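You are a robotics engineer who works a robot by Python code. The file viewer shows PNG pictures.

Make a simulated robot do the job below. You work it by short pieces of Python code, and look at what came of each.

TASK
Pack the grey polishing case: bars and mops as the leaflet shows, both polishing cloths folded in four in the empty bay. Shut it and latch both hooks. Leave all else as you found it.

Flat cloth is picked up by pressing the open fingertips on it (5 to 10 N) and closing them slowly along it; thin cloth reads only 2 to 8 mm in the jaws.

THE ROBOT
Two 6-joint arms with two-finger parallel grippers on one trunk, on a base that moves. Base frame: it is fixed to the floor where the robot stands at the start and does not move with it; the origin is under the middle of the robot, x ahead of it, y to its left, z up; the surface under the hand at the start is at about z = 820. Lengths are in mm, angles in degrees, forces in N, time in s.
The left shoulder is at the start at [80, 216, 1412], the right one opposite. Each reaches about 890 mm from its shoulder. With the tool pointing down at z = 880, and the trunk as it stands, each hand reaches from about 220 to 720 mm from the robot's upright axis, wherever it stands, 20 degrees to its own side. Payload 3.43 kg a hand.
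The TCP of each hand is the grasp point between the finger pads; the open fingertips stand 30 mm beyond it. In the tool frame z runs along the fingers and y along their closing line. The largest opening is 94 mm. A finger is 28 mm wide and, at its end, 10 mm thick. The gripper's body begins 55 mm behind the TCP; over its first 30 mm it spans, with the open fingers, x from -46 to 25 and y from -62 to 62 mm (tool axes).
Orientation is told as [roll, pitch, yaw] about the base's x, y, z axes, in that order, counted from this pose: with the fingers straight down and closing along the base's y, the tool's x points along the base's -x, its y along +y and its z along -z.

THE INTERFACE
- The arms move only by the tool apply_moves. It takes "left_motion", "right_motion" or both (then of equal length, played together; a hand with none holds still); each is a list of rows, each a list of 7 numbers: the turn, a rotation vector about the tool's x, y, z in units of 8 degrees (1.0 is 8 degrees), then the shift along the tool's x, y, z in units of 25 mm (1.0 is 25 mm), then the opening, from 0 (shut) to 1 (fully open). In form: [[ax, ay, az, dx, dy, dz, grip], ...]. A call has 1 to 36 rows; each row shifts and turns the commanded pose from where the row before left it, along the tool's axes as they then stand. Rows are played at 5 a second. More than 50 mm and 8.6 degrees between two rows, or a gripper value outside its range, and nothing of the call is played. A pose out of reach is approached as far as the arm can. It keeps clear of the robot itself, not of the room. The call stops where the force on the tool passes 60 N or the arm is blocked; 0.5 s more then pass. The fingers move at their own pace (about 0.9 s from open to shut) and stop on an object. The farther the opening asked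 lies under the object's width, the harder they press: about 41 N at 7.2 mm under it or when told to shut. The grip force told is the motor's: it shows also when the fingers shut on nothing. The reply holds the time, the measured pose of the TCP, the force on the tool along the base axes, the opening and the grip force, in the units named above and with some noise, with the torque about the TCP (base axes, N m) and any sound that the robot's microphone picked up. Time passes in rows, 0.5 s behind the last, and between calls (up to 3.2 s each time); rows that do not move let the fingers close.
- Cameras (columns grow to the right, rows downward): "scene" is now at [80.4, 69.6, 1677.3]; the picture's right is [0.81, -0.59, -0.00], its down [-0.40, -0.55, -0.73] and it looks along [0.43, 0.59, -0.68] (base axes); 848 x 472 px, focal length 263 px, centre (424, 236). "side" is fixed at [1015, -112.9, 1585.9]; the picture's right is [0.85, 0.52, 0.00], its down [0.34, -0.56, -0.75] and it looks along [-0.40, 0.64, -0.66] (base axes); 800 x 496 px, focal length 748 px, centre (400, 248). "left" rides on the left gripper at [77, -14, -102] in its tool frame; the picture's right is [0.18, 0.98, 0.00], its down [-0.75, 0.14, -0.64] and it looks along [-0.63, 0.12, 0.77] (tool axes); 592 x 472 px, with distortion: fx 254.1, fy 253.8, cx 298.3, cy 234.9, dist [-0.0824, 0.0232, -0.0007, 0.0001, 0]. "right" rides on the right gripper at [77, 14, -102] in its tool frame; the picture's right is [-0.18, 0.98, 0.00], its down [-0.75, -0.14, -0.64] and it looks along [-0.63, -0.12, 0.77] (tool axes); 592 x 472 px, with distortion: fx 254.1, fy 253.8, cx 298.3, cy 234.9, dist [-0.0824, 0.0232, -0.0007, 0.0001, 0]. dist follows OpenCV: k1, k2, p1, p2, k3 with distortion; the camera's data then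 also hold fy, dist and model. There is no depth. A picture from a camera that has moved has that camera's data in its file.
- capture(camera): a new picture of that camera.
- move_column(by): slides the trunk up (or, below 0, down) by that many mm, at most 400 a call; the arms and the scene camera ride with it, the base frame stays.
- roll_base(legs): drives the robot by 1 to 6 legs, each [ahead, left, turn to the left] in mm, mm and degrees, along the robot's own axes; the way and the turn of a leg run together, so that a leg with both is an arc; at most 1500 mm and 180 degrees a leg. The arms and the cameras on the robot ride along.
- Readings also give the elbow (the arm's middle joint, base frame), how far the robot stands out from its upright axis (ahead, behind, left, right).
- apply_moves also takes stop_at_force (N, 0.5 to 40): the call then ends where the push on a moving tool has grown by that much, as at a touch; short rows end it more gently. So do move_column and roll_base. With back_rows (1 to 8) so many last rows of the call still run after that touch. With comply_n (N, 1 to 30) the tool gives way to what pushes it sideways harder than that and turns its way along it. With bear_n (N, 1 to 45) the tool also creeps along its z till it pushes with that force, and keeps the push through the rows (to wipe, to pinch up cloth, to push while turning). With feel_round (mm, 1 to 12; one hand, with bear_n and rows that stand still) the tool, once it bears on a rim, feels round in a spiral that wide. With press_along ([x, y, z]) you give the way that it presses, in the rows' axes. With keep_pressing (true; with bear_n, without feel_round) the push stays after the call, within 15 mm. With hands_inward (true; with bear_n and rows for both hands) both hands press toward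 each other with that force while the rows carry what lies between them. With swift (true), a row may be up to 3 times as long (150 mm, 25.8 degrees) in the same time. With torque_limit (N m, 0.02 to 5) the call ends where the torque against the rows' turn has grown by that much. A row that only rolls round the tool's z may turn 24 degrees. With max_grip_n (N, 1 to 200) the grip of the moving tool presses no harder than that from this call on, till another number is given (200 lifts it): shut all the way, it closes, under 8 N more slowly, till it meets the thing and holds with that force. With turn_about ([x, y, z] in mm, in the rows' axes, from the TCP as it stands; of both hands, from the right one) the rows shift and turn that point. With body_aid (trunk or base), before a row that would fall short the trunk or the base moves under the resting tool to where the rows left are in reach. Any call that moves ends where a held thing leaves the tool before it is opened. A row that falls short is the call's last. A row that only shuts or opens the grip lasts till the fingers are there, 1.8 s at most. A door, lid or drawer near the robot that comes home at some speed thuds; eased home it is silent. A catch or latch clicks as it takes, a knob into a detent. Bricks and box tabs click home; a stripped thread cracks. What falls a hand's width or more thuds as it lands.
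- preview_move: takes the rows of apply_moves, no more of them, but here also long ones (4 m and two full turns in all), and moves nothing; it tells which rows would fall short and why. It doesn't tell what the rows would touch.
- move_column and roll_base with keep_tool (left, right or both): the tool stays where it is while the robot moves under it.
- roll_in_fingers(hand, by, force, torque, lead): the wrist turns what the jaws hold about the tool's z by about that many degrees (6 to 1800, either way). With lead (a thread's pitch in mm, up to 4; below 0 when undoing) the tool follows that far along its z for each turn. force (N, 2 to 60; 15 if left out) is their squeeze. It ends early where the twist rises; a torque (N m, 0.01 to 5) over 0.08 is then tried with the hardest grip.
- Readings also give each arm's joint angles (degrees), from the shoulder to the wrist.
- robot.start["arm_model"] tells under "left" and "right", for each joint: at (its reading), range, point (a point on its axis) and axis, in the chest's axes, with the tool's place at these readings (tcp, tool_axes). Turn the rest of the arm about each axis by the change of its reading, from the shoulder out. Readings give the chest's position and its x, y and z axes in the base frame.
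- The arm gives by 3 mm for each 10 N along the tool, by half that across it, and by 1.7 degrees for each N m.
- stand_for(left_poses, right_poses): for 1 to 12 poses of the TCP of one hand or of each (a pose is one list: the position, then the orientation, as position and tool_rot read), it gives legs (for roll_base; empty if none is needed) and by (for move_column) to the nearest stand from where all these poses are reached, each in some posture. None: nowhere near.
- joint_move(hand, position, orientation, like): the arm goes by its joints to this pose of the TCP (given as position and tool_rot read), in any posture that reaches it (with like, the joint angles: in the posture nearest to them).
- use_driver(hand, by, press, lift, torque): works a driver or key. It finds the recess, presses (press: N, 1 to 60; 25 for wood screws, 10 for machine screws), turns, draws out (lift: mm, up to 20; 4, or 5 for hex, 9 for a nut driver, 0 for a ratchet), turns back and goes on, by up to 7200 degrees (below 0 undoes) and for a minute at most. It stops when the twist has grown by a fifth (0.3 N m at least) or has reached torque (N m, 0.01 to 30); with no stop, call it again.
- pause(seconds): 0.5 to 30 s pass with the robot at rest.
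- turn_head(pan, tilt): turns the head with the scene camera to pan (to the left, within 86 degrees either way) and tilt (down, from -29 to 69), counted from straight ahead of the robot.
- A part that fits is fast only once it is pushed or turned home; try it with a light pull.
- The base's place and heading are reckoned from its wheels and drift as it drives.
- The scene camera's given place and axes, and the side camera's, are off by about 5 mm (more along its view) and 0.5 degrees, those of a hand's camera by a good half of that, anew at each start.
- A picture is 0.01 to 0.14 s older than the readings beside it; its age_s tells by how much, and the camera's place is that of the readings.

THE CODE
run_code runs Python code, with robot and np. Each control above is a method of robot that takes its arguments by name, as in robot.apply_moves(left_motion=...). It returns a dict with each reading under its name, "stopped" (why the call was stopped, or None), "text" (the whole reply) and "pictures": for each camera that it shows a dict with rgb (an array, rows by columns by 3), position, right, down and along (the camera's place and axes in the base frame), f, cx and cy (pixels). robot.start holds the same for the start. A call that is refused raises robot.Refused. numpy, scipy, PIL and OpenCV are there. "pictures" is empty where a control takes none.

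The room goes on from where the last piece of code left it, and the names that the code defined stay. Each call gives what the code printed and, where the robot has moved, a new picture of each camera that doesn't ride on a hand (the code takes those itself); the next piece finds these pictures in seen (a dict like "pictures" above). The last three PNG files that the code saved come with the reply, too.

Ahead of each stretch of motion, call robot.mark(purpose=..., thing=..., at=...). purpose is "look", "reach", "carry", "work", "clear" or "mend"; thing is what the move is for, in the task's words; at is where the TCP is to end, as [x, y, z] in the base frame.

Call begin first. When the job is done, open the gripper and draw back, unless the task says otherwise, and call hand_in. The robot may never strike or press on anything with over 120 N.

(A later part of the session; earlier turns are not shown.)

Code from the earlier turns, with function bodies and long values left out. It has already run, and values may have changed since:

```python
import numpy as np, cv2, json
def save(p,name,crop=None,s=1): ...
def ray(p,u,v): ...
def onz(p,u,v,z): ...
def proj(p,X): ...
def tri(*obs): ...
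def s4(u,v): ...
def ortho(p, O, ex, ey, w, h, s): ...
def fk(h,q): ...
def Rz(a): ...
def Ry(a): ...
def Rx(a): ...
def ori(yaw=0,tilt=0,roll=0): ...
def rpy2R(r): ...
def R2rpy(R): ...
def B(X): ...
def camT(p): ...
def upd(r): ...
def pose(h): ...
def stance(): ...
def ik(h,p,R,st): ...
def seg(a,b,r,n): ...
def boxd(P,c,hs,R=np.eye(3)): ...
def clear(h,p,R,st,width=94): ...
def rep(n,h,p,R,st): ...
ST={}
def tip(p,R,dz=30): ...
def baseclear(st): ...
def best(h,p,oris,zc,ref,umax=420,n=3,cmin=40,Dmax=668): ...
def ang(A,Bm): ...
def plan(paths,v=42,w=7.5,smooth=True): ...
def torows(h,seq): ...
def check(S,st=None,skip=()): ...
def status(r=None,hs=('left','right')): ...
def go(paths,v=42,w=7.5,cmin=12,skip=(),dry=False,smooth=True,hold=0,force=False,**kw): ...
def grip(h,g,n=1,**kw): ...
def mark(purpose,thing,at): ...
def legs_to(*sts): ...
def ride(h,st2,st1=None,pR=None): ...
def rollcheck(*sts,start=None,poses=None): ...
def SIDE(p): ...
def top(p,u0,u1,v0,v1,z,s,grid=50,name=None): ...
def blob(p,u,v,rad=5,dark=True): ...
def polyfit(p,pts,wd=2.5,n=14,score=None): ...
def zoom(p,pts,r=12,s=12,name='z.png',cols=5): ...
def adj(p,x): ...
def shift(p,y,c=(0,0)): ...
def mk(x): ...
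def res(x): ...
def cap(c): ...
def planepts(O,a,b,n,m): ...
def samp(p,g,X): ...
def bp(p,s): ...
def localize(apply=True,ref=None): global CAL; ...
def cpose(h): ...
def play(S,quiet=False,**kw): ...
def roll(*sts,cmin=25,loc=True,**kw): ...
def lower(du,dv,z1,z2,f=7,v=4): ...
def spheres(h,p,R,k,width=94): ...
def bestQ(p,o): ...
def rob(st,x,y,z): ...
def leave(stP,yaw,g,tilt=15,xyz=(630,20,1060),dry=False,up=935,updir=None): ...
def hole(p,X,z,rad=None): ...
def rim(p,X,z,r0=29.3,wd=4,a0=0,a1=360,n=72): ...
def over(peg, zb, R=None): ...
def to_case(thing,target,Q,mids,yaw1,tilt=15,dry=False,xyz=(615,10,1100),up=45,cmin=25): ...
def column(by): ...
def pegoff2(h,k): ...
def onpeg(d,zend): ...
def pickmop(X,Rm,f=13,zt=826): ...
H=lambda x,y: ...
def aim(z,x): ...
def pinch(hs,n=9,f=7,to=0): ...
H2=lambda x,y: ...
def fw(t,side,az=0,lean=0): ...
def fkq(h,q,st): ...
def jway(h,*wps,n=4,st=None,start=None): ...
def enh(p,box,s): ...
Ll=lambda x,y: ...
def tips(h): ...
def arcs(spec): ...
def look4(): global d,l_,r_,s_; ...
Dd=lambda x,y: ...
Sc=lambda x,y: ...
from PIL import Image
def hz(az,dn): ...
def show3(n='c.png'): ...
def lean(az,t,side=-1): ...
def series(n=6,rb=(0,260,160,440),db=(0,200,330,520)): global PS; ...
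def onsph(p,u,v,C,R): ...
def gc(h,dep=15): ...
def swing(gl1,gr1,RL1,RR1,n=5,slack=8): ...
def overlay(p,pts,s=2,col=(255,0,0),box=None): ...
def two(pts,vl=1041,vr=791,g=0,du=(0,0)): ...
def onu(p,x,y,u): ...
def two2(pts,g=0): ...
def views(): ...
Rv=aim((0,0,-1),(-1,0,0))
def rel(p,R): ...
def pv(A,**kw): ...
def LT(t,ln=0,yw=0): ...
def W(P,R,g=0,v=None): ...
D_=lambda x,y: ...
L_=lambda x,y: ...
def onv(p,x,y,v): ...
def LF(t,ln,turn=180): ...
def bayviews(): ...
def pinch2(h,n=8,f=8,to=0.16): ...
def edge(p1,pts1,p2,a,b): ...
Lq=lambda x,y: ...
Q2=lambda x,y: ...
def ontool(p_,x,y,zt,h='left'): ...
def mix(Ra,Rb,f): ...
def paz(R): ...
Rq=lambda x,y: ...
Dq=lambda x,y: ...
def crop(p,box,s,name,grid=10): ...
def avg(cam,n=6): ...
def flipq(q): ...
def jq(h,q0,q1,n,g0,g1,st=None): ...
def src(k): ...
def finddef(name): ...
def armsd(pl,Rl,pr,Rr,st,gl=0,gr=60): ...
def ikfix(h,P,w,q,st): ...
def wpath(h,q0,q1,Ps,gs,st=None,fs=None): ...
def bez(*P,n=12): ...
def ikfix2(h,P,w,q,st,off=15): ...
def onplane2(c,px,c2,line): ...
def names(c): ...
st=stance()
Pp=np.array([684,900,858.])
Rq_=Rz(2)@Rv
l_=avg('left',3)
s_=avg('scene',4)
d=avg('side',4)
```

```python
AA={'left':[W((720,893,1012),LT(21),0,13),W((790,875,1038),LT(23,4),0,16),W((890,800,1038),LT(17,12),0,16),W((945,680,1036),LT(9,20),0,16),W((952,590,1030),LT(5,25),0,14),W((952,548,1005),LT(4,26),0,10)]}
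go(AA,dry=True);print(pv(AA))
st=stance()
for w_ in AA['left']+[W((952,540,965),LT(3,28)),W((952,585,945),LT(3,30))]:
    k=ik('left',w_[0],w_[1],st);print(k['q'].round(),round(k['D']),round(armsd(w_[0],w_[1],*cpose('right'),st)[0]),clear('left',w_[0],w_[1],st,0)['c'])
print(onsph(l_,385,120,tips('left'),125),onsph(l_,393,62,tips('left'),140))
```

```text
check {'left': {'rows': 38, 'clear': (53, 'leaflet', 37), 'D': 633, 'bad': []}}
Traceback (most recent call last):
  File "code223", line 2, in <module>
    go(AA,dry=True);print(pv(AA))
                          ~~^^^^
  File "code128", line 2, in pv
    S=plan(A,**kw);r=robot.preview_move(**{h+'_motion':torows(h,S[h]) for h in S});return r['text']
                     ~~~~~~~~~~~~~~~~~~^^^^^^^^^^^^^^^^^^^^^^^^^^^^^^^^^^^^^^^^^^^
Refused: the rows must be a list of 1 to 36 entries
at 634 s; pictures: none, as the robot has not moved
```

```python
print(pv({'left':[w_[:3] for w_ in AA['left']]},v=25))
st=stance()
for w_ in AA['left']+[W((952,540,965),LT(3,28)),W((952,585,945),LT(3,30))]:
    k=ik('left',w_[0],w_[1],st);print(k['q'].round(),round(k['D']),round(armsd(w_[0],w_[1],*cpose('right'),st)[0]),{a:round(b) for a,b in clear('left',w_[0],w_[1],st,0)['c'].items()})
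print(onsph(l_,385,120,tips('left'),125),onsph(l_,393,62,tips('left'),140))
```

```text
every row is in reach
[ -19.  -12.    0.  143.   -7. -111.   16.] 288 297 {'leaflet': 138, 'leafsup': 245, 'wall': 433, 'lid': 353, 'leaflet2': 333}
[ -15.    0.    0.  136.   -3. -113.   15.] 326 306 {'leaflet': 120, 'leafsup': 242, 'wall': 364, 'lid': 290, 'leaflet2': 305}
[ -16.   18.    0.  112.    6. -110.   22.] 443 272 {'leaflet': 88, 'leafsup': 187, 'wall': 260, 'lid': 191, 'leaflet2': 276}
[ -23.   34.    0.   86.   15. -102.   30.] 550 199 {'leaflet': 67, 'leafsup': 145, 'wall': 190, 'lid': 133, 'leaflet2': 328}
[-28.  42.   0.  69.  19. -93.  34.] 603 137 {'leaflet': 67, 'leafsup': 139, 'wall': 176, 'lid': 117, 'leaflet2': 392}
[-31.  45.   0.  57.  20. -85.  34.] 633 109 {'leaflet': 53, 'leafsup': 130, 'wall': 174, 'lid': 111, 'leaflet2': 418}
[-31.  46.   0.  48.  22. -77.  31.] 651 123 {'leaflet': 37, 'leafsup': 105, 'wall': 172, 'lid': 101, 'leaflet2': 410}
[-27.  40.   0.  55.  25. -78.  27.] 637 174 {'leaflet': 38, 'leafsup': 87, 'wall': 172, 'lid': 96, 'leaflet2': 367}
[array([ 599.,  893., 1051.]), array([677., 969., 863.])] [array([ 592.,  887., 1064.]), array([637., 960., 851.])]
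at 634 s; pictures: scene, side
```

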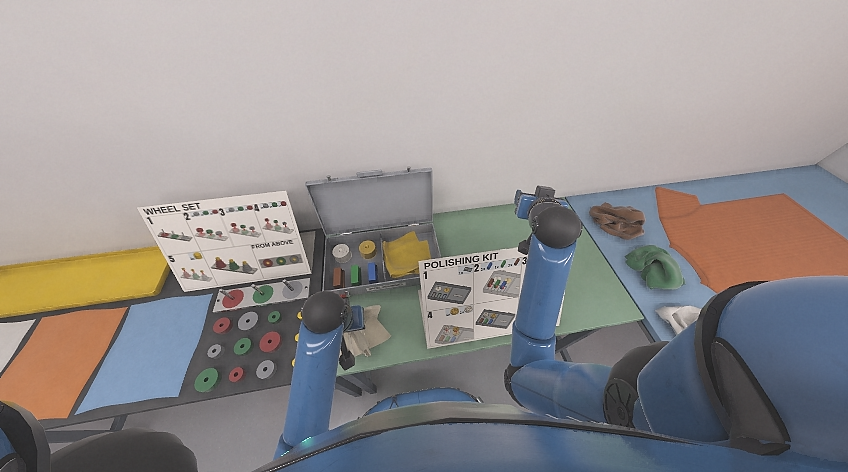

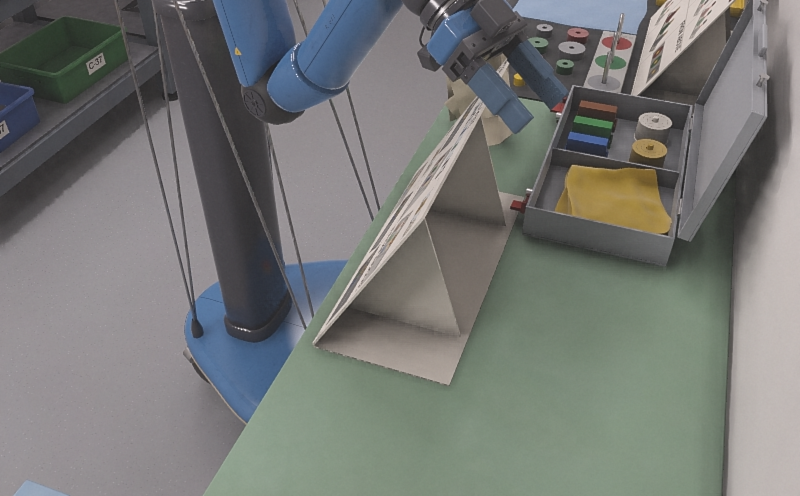

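```python
mark('carry','cream polishing cloth',tip(np.array([953,780,876.]),LT(3,36)))
go(AA,hold=2)
for i in range(3): cap('left')
look4()
crop(l_,(170,0,430,260),4,'a.png');crop(d,(520,120,740,340),5,'b.png');crop(s_,(400,190,520,300),9,'c.png');
```

```text
left [ 798.1  862.5 1062.4] [ -5.6 -21.8   2.2] w 0.0 g 31.6 F [-0.3  0.3  0.9]
t 636.2 stopped stopped in row 12 (left hand): the held thing left the tool; the commanded pose is now the measured one stance [ 343.2  753.8   -0.7 1412.3]
  > left joints allow a turn about the tool's z of: [180.0, -150.0]
  > stops so far: 1
  > stopped in row 12 (left hand): the held thing left the tool; the commanded pose is now the measured one
at 636 s; pictures: scene, side, a.png, b.png, c.png
```

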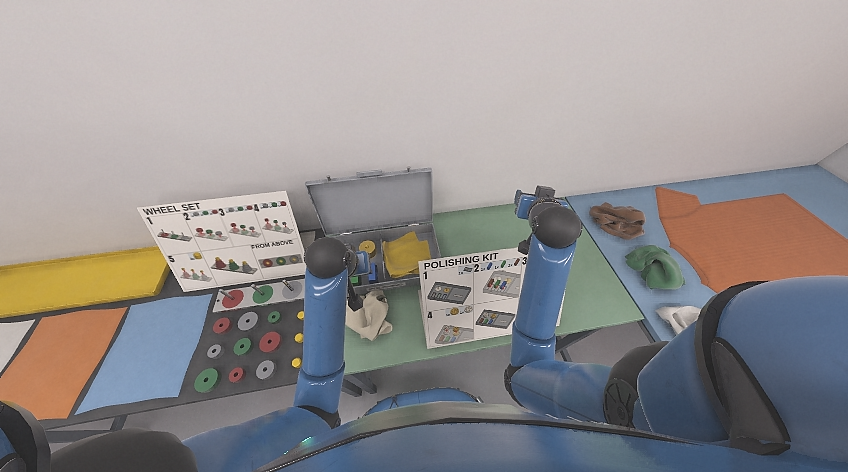

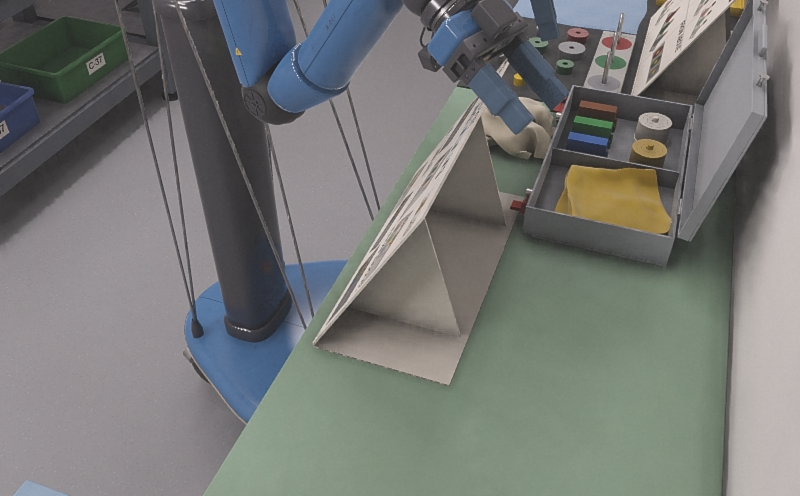

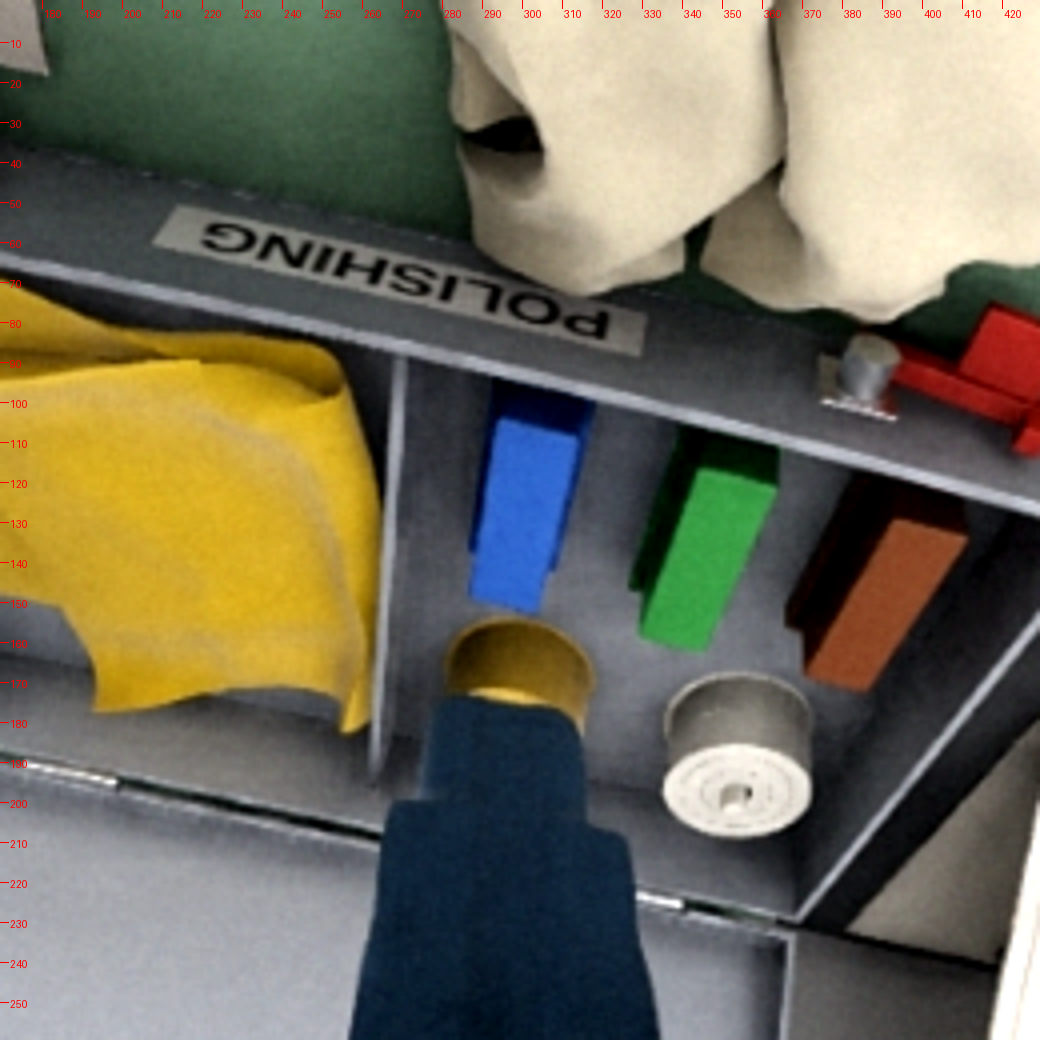

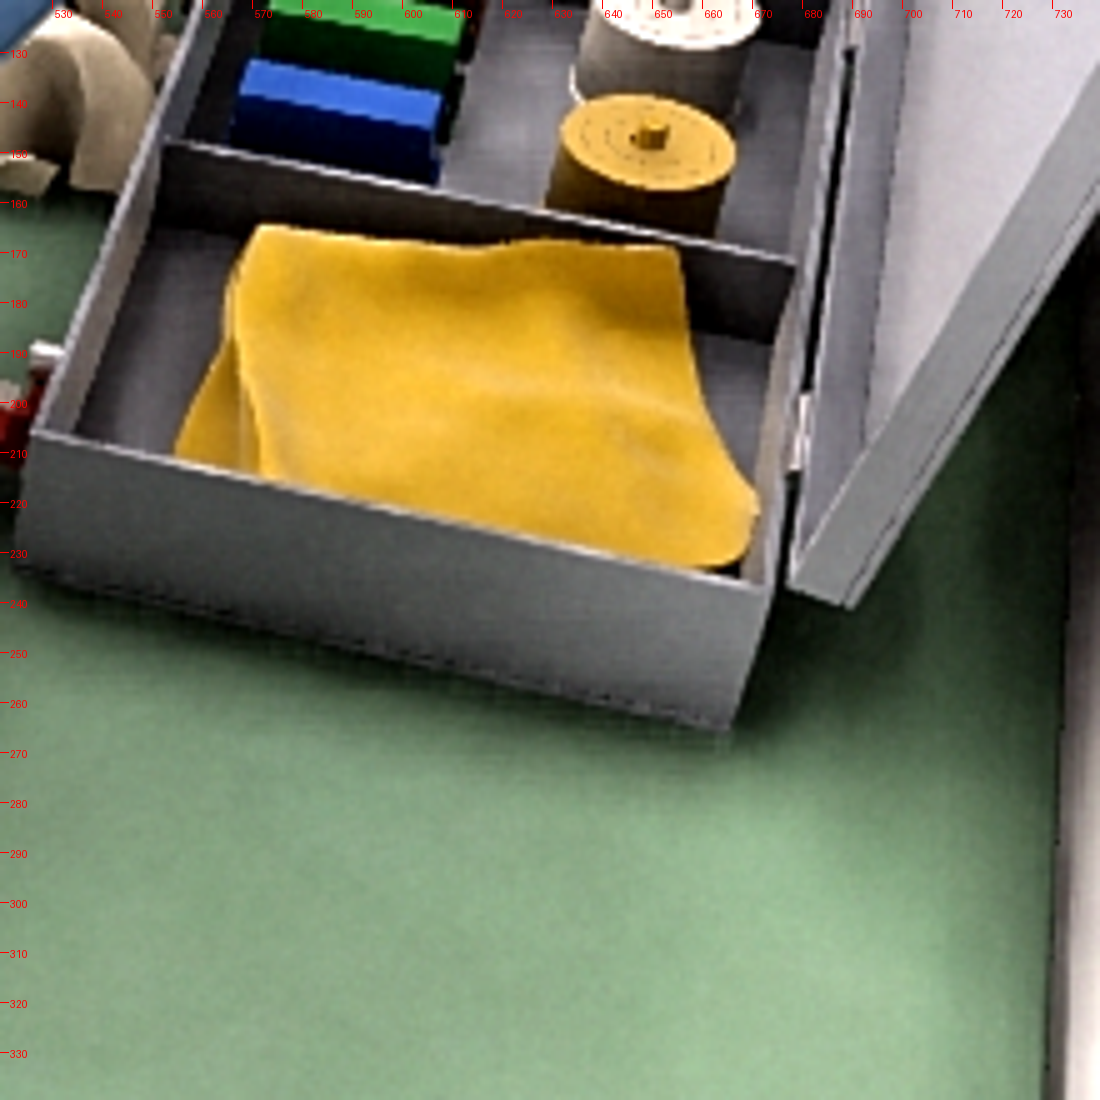

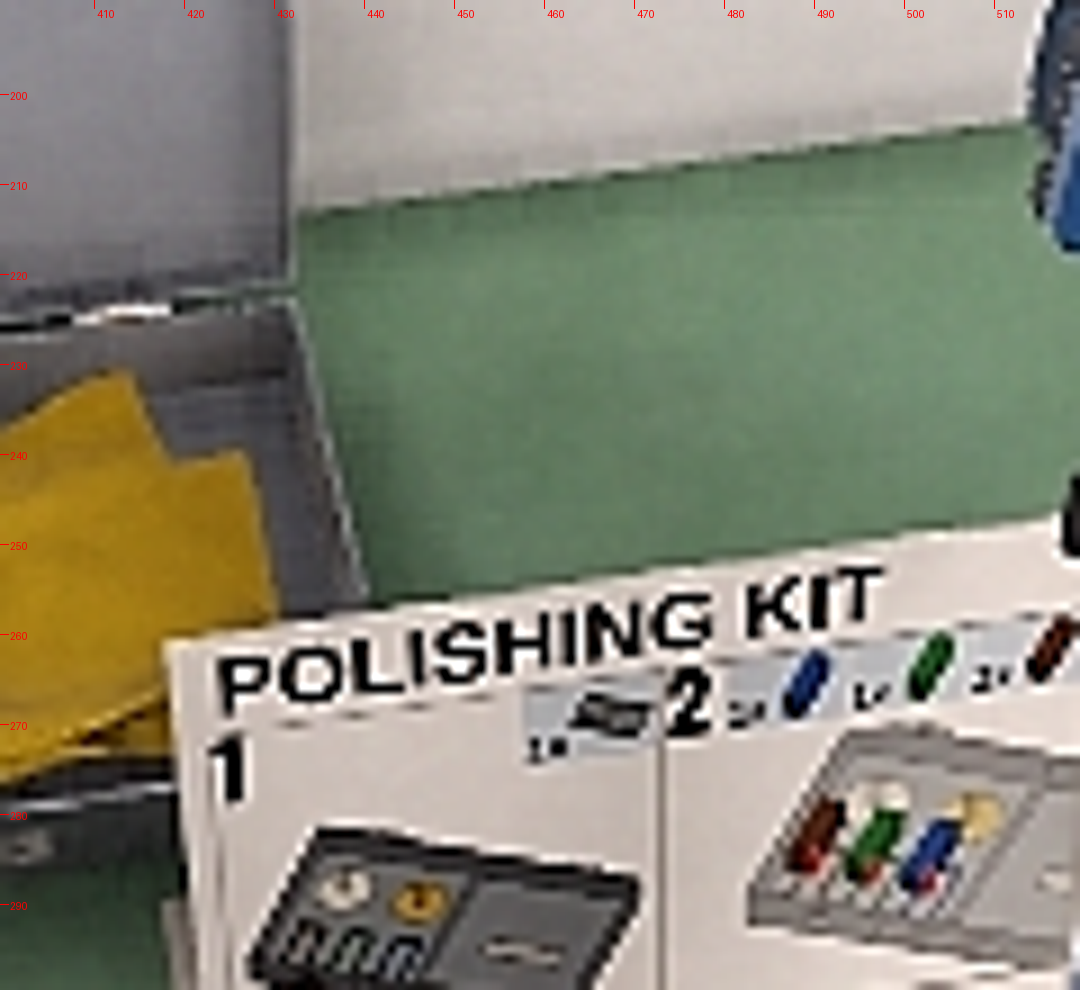

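```python
l_=avg('left',3);s_=avg('scene',6);d=avg('side',6);r_=avg('right',2)
print(ST['left_gripper_width'],ST['left_grasp_force'])
Image.fromarray(np.hstack([l_['rgb'],r_['rgb']])).resize((1776,708),Image.LANCZOS).save('a.png')
crop(s_,(330,275,410,355),13,'b.png');crop(d,(470,85,570,175),11,'c.png');
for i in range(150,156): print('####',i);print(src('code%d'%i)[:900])
```

```text
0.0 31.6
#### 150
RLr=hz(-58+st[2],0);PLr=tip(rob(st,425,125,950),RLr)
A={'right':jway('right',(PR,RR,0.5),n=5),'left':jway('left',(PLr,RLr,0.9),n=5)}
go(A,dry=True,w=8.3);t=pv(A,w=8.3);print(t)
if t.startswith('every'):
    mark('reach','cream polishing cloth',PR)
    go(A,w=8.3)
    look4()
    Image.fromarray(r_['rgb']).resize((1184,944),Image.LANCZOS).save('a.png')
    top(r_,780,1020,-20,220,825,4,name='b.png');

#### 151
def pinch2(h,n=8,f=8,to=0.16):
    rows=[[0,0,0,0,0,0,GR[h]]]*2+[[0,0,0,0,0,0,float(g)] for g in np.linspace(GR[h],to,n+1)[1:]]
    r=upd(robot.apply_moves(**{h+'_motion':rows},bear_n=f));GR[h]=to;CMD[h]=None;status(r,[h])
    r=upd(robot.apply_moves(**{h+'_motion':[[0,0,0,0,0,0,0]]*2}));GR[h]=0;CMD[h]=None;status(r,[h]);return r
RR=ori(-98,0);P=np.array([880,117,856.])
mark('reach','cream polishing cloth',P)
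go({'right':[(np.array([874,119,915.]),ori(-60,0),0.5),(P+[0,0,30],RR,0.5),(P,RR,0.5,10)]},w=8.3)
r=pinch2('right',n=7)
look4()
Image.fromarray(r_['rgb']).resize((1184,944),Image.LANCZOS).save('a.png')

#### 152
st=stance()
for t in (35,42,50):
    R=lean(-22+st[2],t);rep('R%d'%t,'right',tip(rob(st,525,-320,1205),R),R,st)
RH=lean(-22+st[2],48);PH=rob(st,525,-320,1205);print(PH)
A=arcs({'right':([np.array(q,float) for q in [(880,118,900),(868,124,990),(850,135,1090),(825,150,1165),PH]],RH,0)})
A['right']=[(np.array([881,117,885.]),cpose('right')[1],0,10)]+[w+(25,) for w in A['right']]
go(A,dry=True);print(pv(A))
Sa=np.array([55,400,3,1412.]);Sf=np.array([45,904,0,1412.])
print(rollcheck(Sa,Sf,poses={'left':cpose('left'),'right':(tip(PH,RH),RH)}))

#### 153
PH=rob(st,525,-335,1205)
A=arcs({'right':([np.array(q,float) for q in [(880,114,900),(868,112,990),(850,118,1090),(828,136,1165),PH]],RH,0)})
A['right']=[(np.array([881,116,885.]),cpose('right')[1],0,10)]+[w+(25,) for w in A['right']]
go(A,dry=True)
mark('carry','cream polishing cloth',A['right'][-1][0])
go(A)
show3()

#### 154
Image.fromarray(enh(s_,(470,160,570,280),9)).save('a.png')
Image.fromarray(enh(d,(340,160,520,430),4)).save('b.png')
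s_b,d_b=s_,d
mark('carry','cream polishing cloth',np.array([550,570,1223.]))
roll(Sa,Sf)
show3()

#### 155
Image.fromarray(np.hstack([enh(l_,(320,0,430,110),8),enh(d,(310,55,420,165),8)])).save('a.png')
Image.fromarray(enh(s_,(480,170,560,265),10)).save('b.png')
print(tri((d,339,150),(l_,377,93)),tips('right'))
at 636 s; pictures: a.png, b.png, c.png
```

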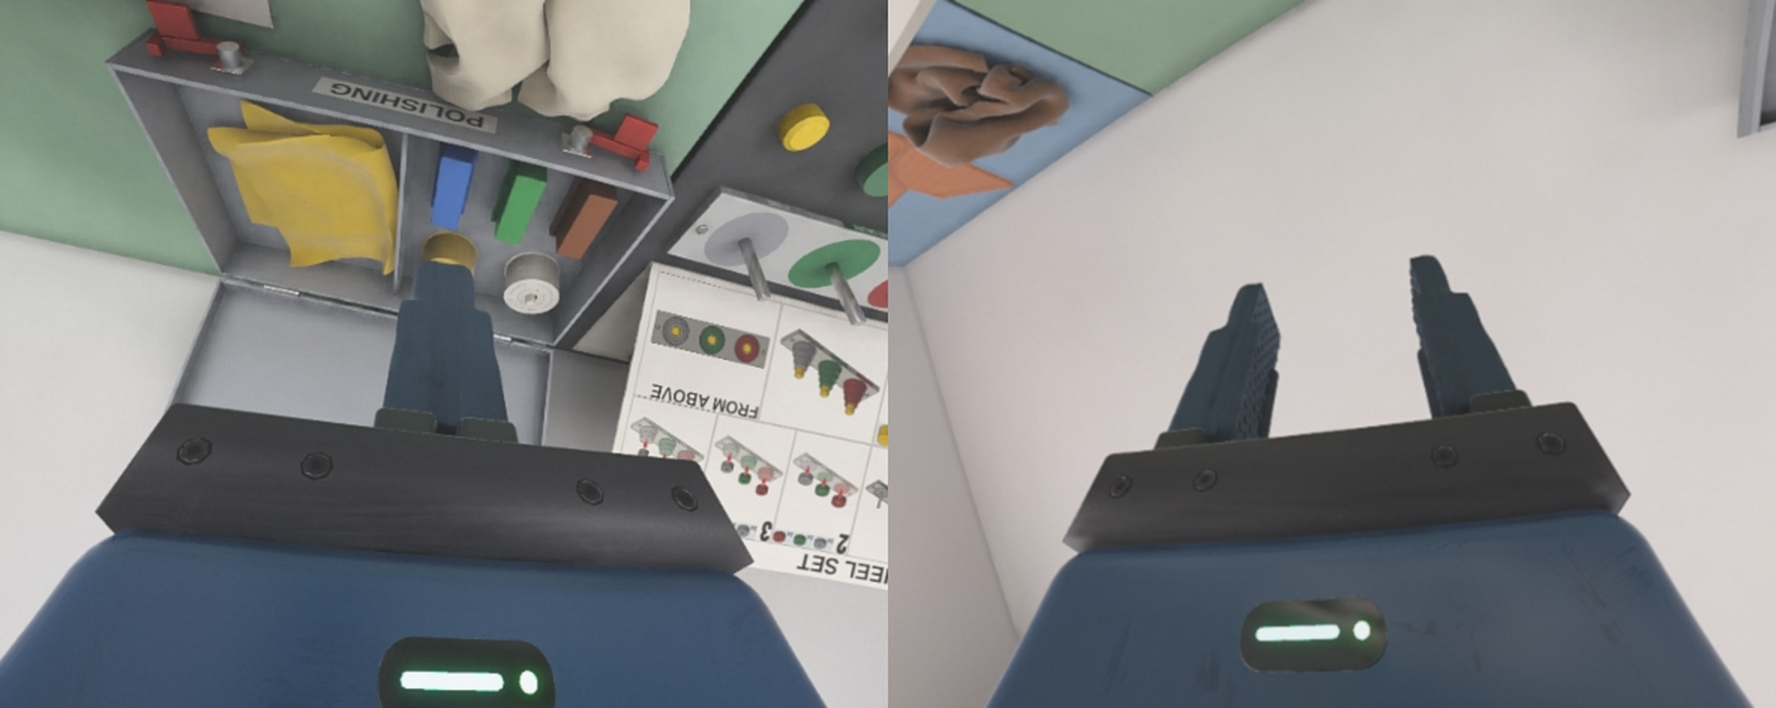

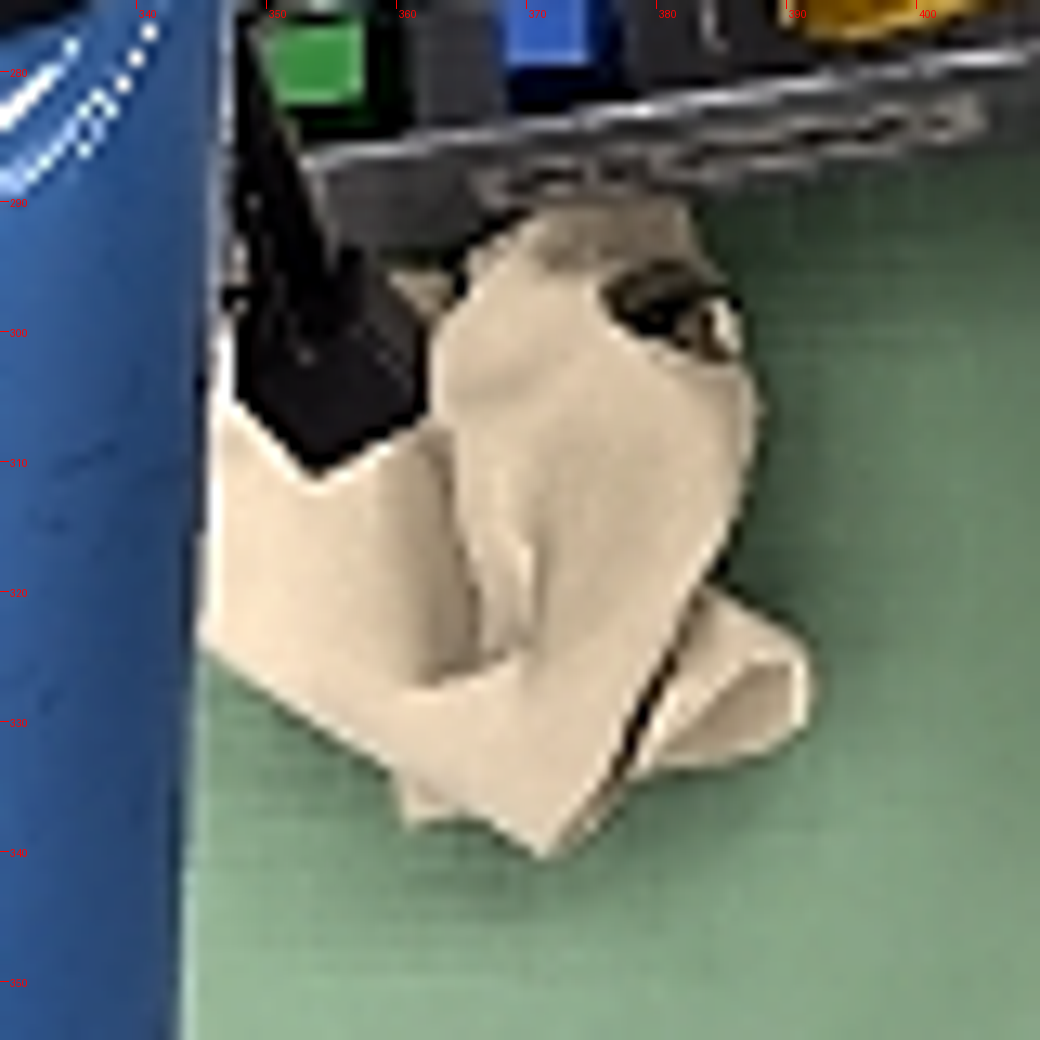

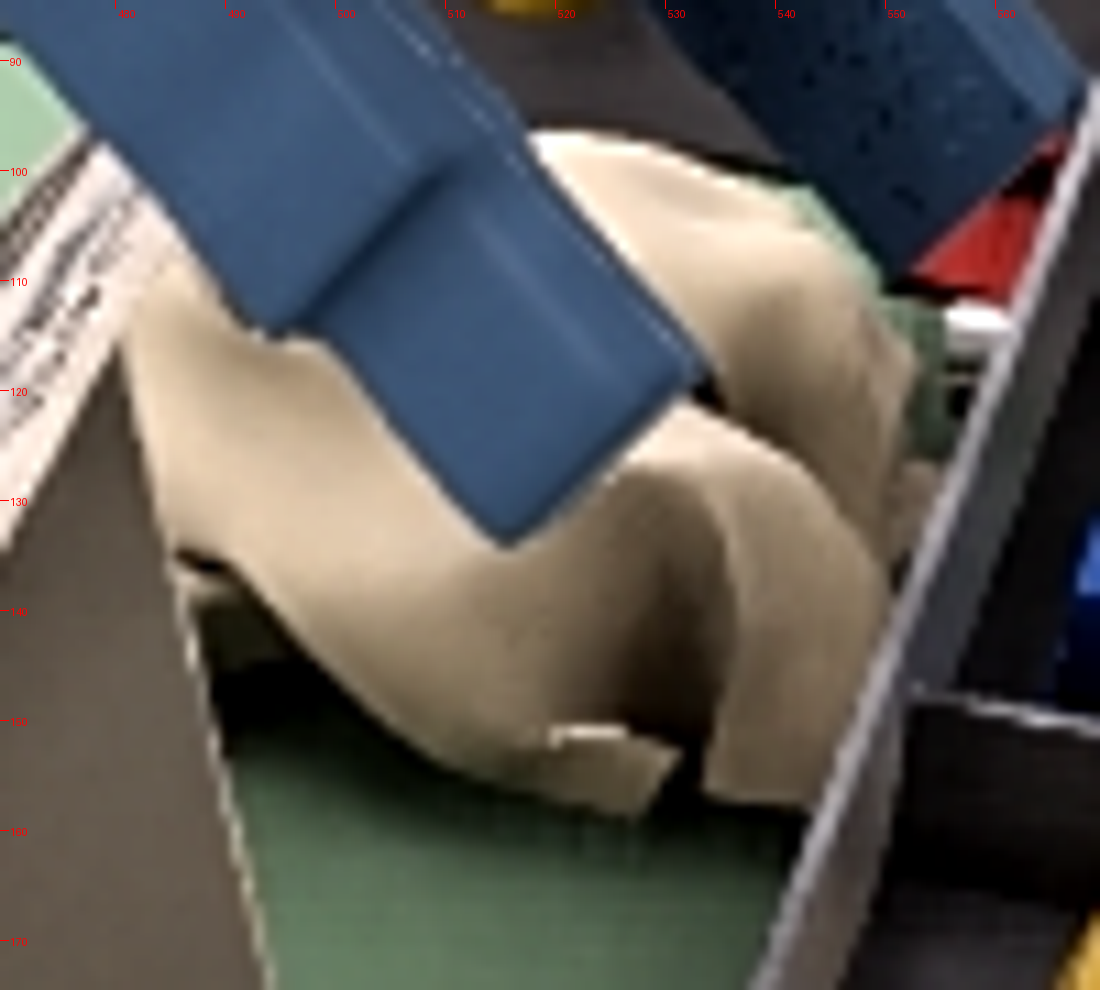

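```python
st=stance()
pr,Rr=cpose('right');pr2=pr+np.array([-95,-60,15.])
AA={'left':[W((712,893,1000),LT(20),0.9)],'right':[(pr2,Rr,0.6)]}
go(AA,dry=True,v=22);t_=pv(AA,v=22);print(t_)
mark('mend','cream polishing cloth',AA['left'][0][0])
if 'every row' in t_: go(AA,v=22)
l_=avg('left',3);s_=avg('scene',6);d=avg('side',6)
crop(l_,(170,0,430,230),5,'a.png');crop(s_,(330,275,410,355),13,'b.png');crop(d,(470,85,570,175),11,'c.png');
```

```text
check {'left': {'rows': 8, 'clear': (103, 'leaflet', 0), 'D': 346, 'bad': []}, 'right': {'rows': 8, 'clear': (74, 'leaflet', 0), 'D': 305, 'bad': [(4, [26.0, 1.0, 0.0, 148.0, 5.0, -91.0, -3.0]), (5, [30.0, -0.0, 0.0, 150.0, 8.0, -92.0, -5.0]), (6, [34.0, -1.0, 0.0, 151.0, 11.0, -93.0, -6.0])]}, 'arms': 304}
right hand would fall short: row 5, 6, 7 (row 5: joint 3 at its end (1 is at the shoulder); short by 13.0 mm and 0.0 degrees; the last pose is in reach with the trunk moved by 50.0 mm; with body_aid the robot looks for a place from which the rows are in reach)
at 636 s; pictures: scene, side, a.png, b.png, c.png
```

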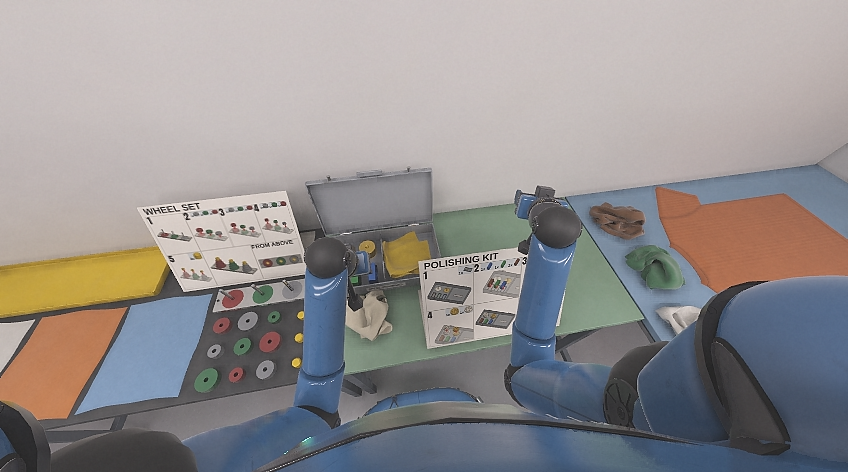

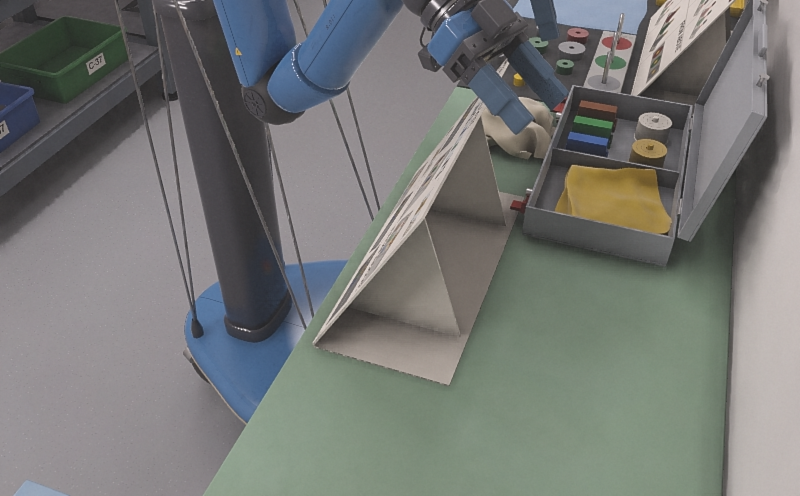

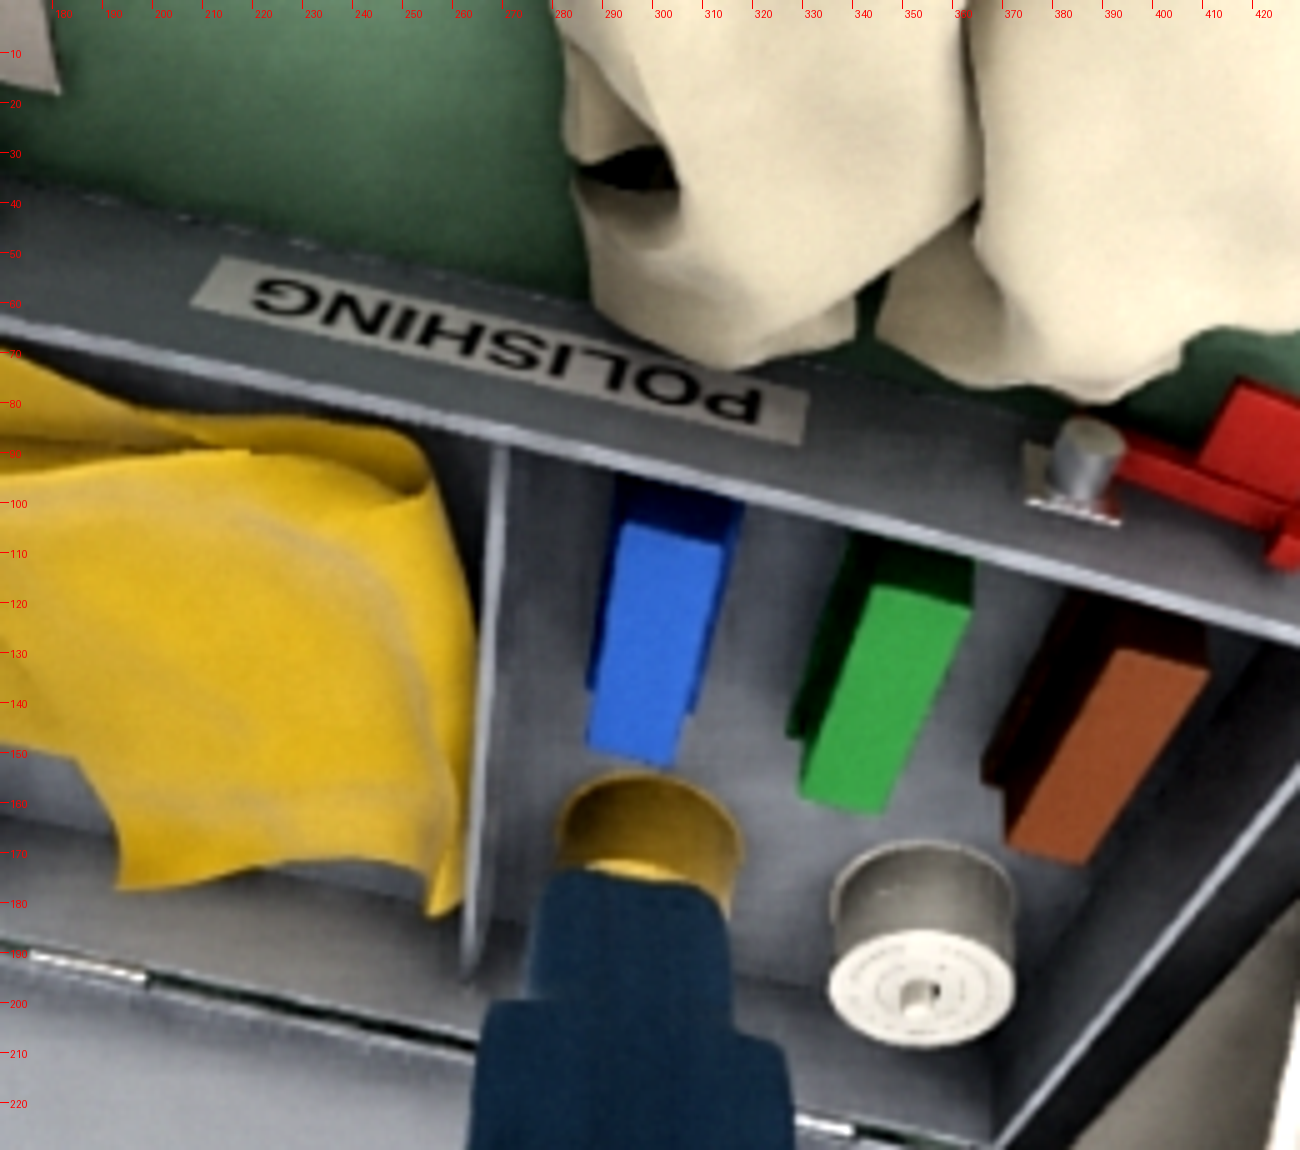

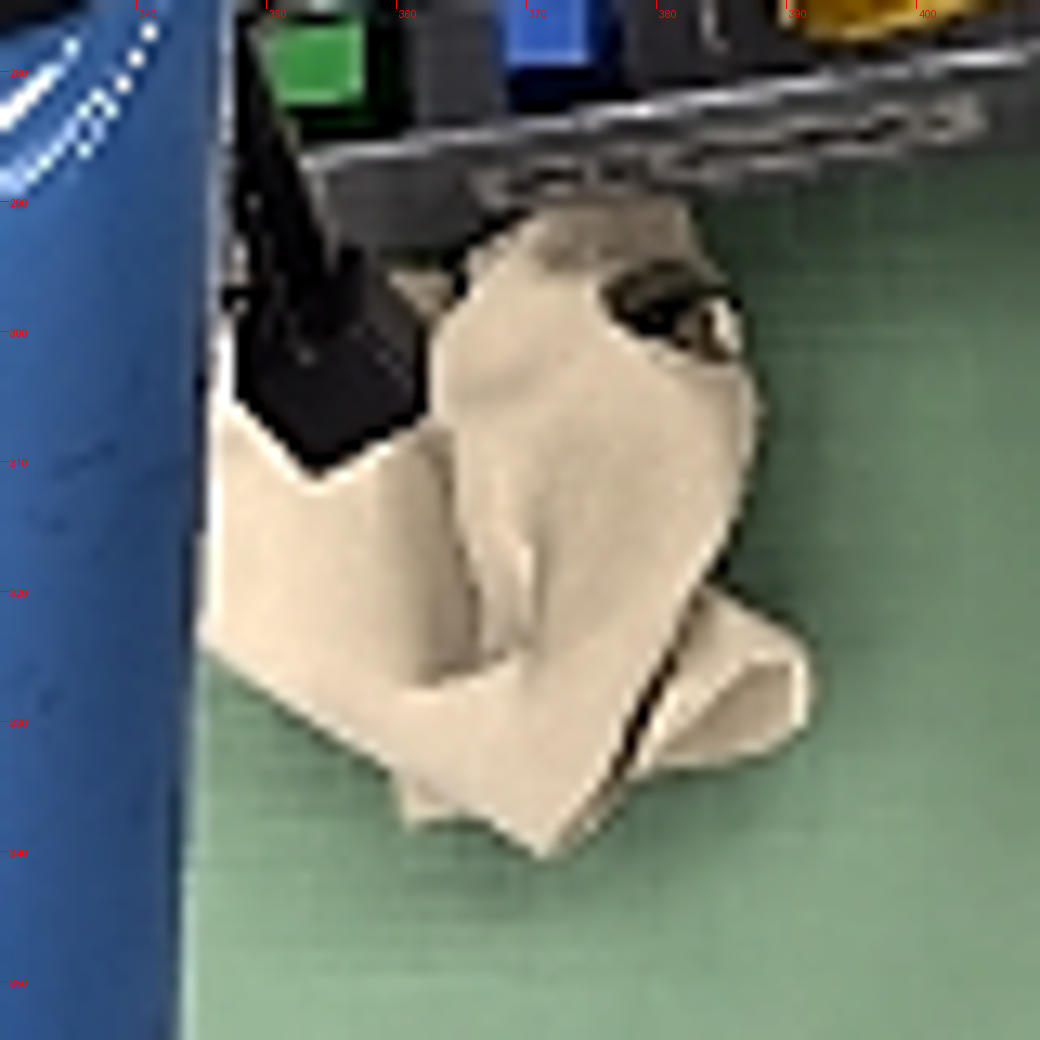

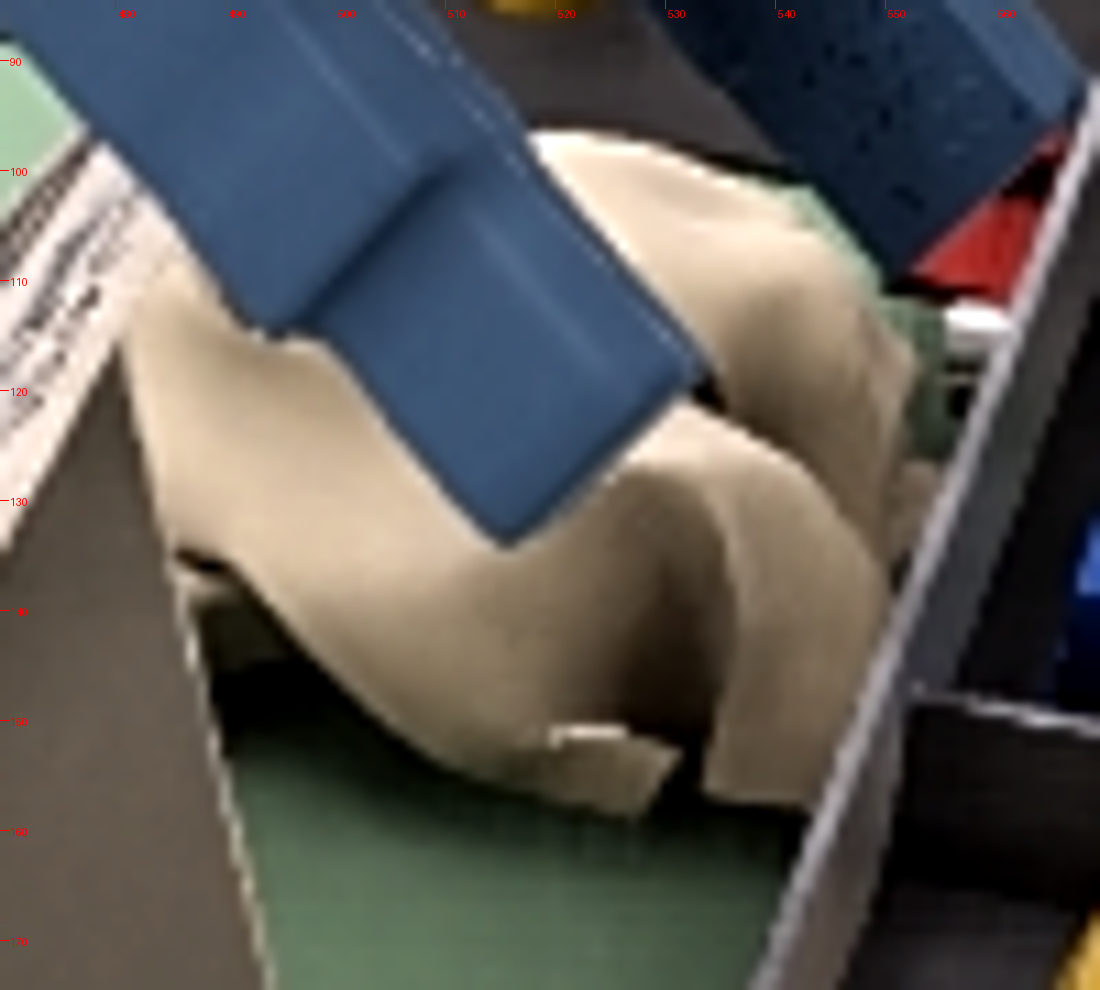

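```python
mark('mend','cream polishing cloth',np.array([500,1010,1062.]))
roll(np.array([48,904,0,1412.]))
l_=avg('left',3);s_=avg('scene',6);d=avg('side',6)
Image.fromarray(l_['rgb']).resize((1184,944),Image.LANCZOS).save('a.png');crop(s_,(370,200,440,265),15,'b.png');crop(d,(470,85,570,175),11,'c.png');
```

```text
rollcheck {'base': 40, 'left': (102, 'leaflet'), 'right': (70, 'leaflet')}
drift [4.04, -6.25, 0.05] corr 0.72
left [ 503.2 1015.3 1061.9] [ -5.6 -21.8   2.5] w 0.0 g 32.0 F [-1.5 -0.7  0. ]
right [ 565.5  560.2 1183.2] [  0.1 -58.  -20.9] w 55.9 g 0.0 F [ 2.2 -0.7 -2.7]
t 638.7 stopped None stance [  49.1  904.    -0.4 1412.3]
  > stops so far: 1
at 639 s; pictures: scene, side, a.png, b.png, c.png
```

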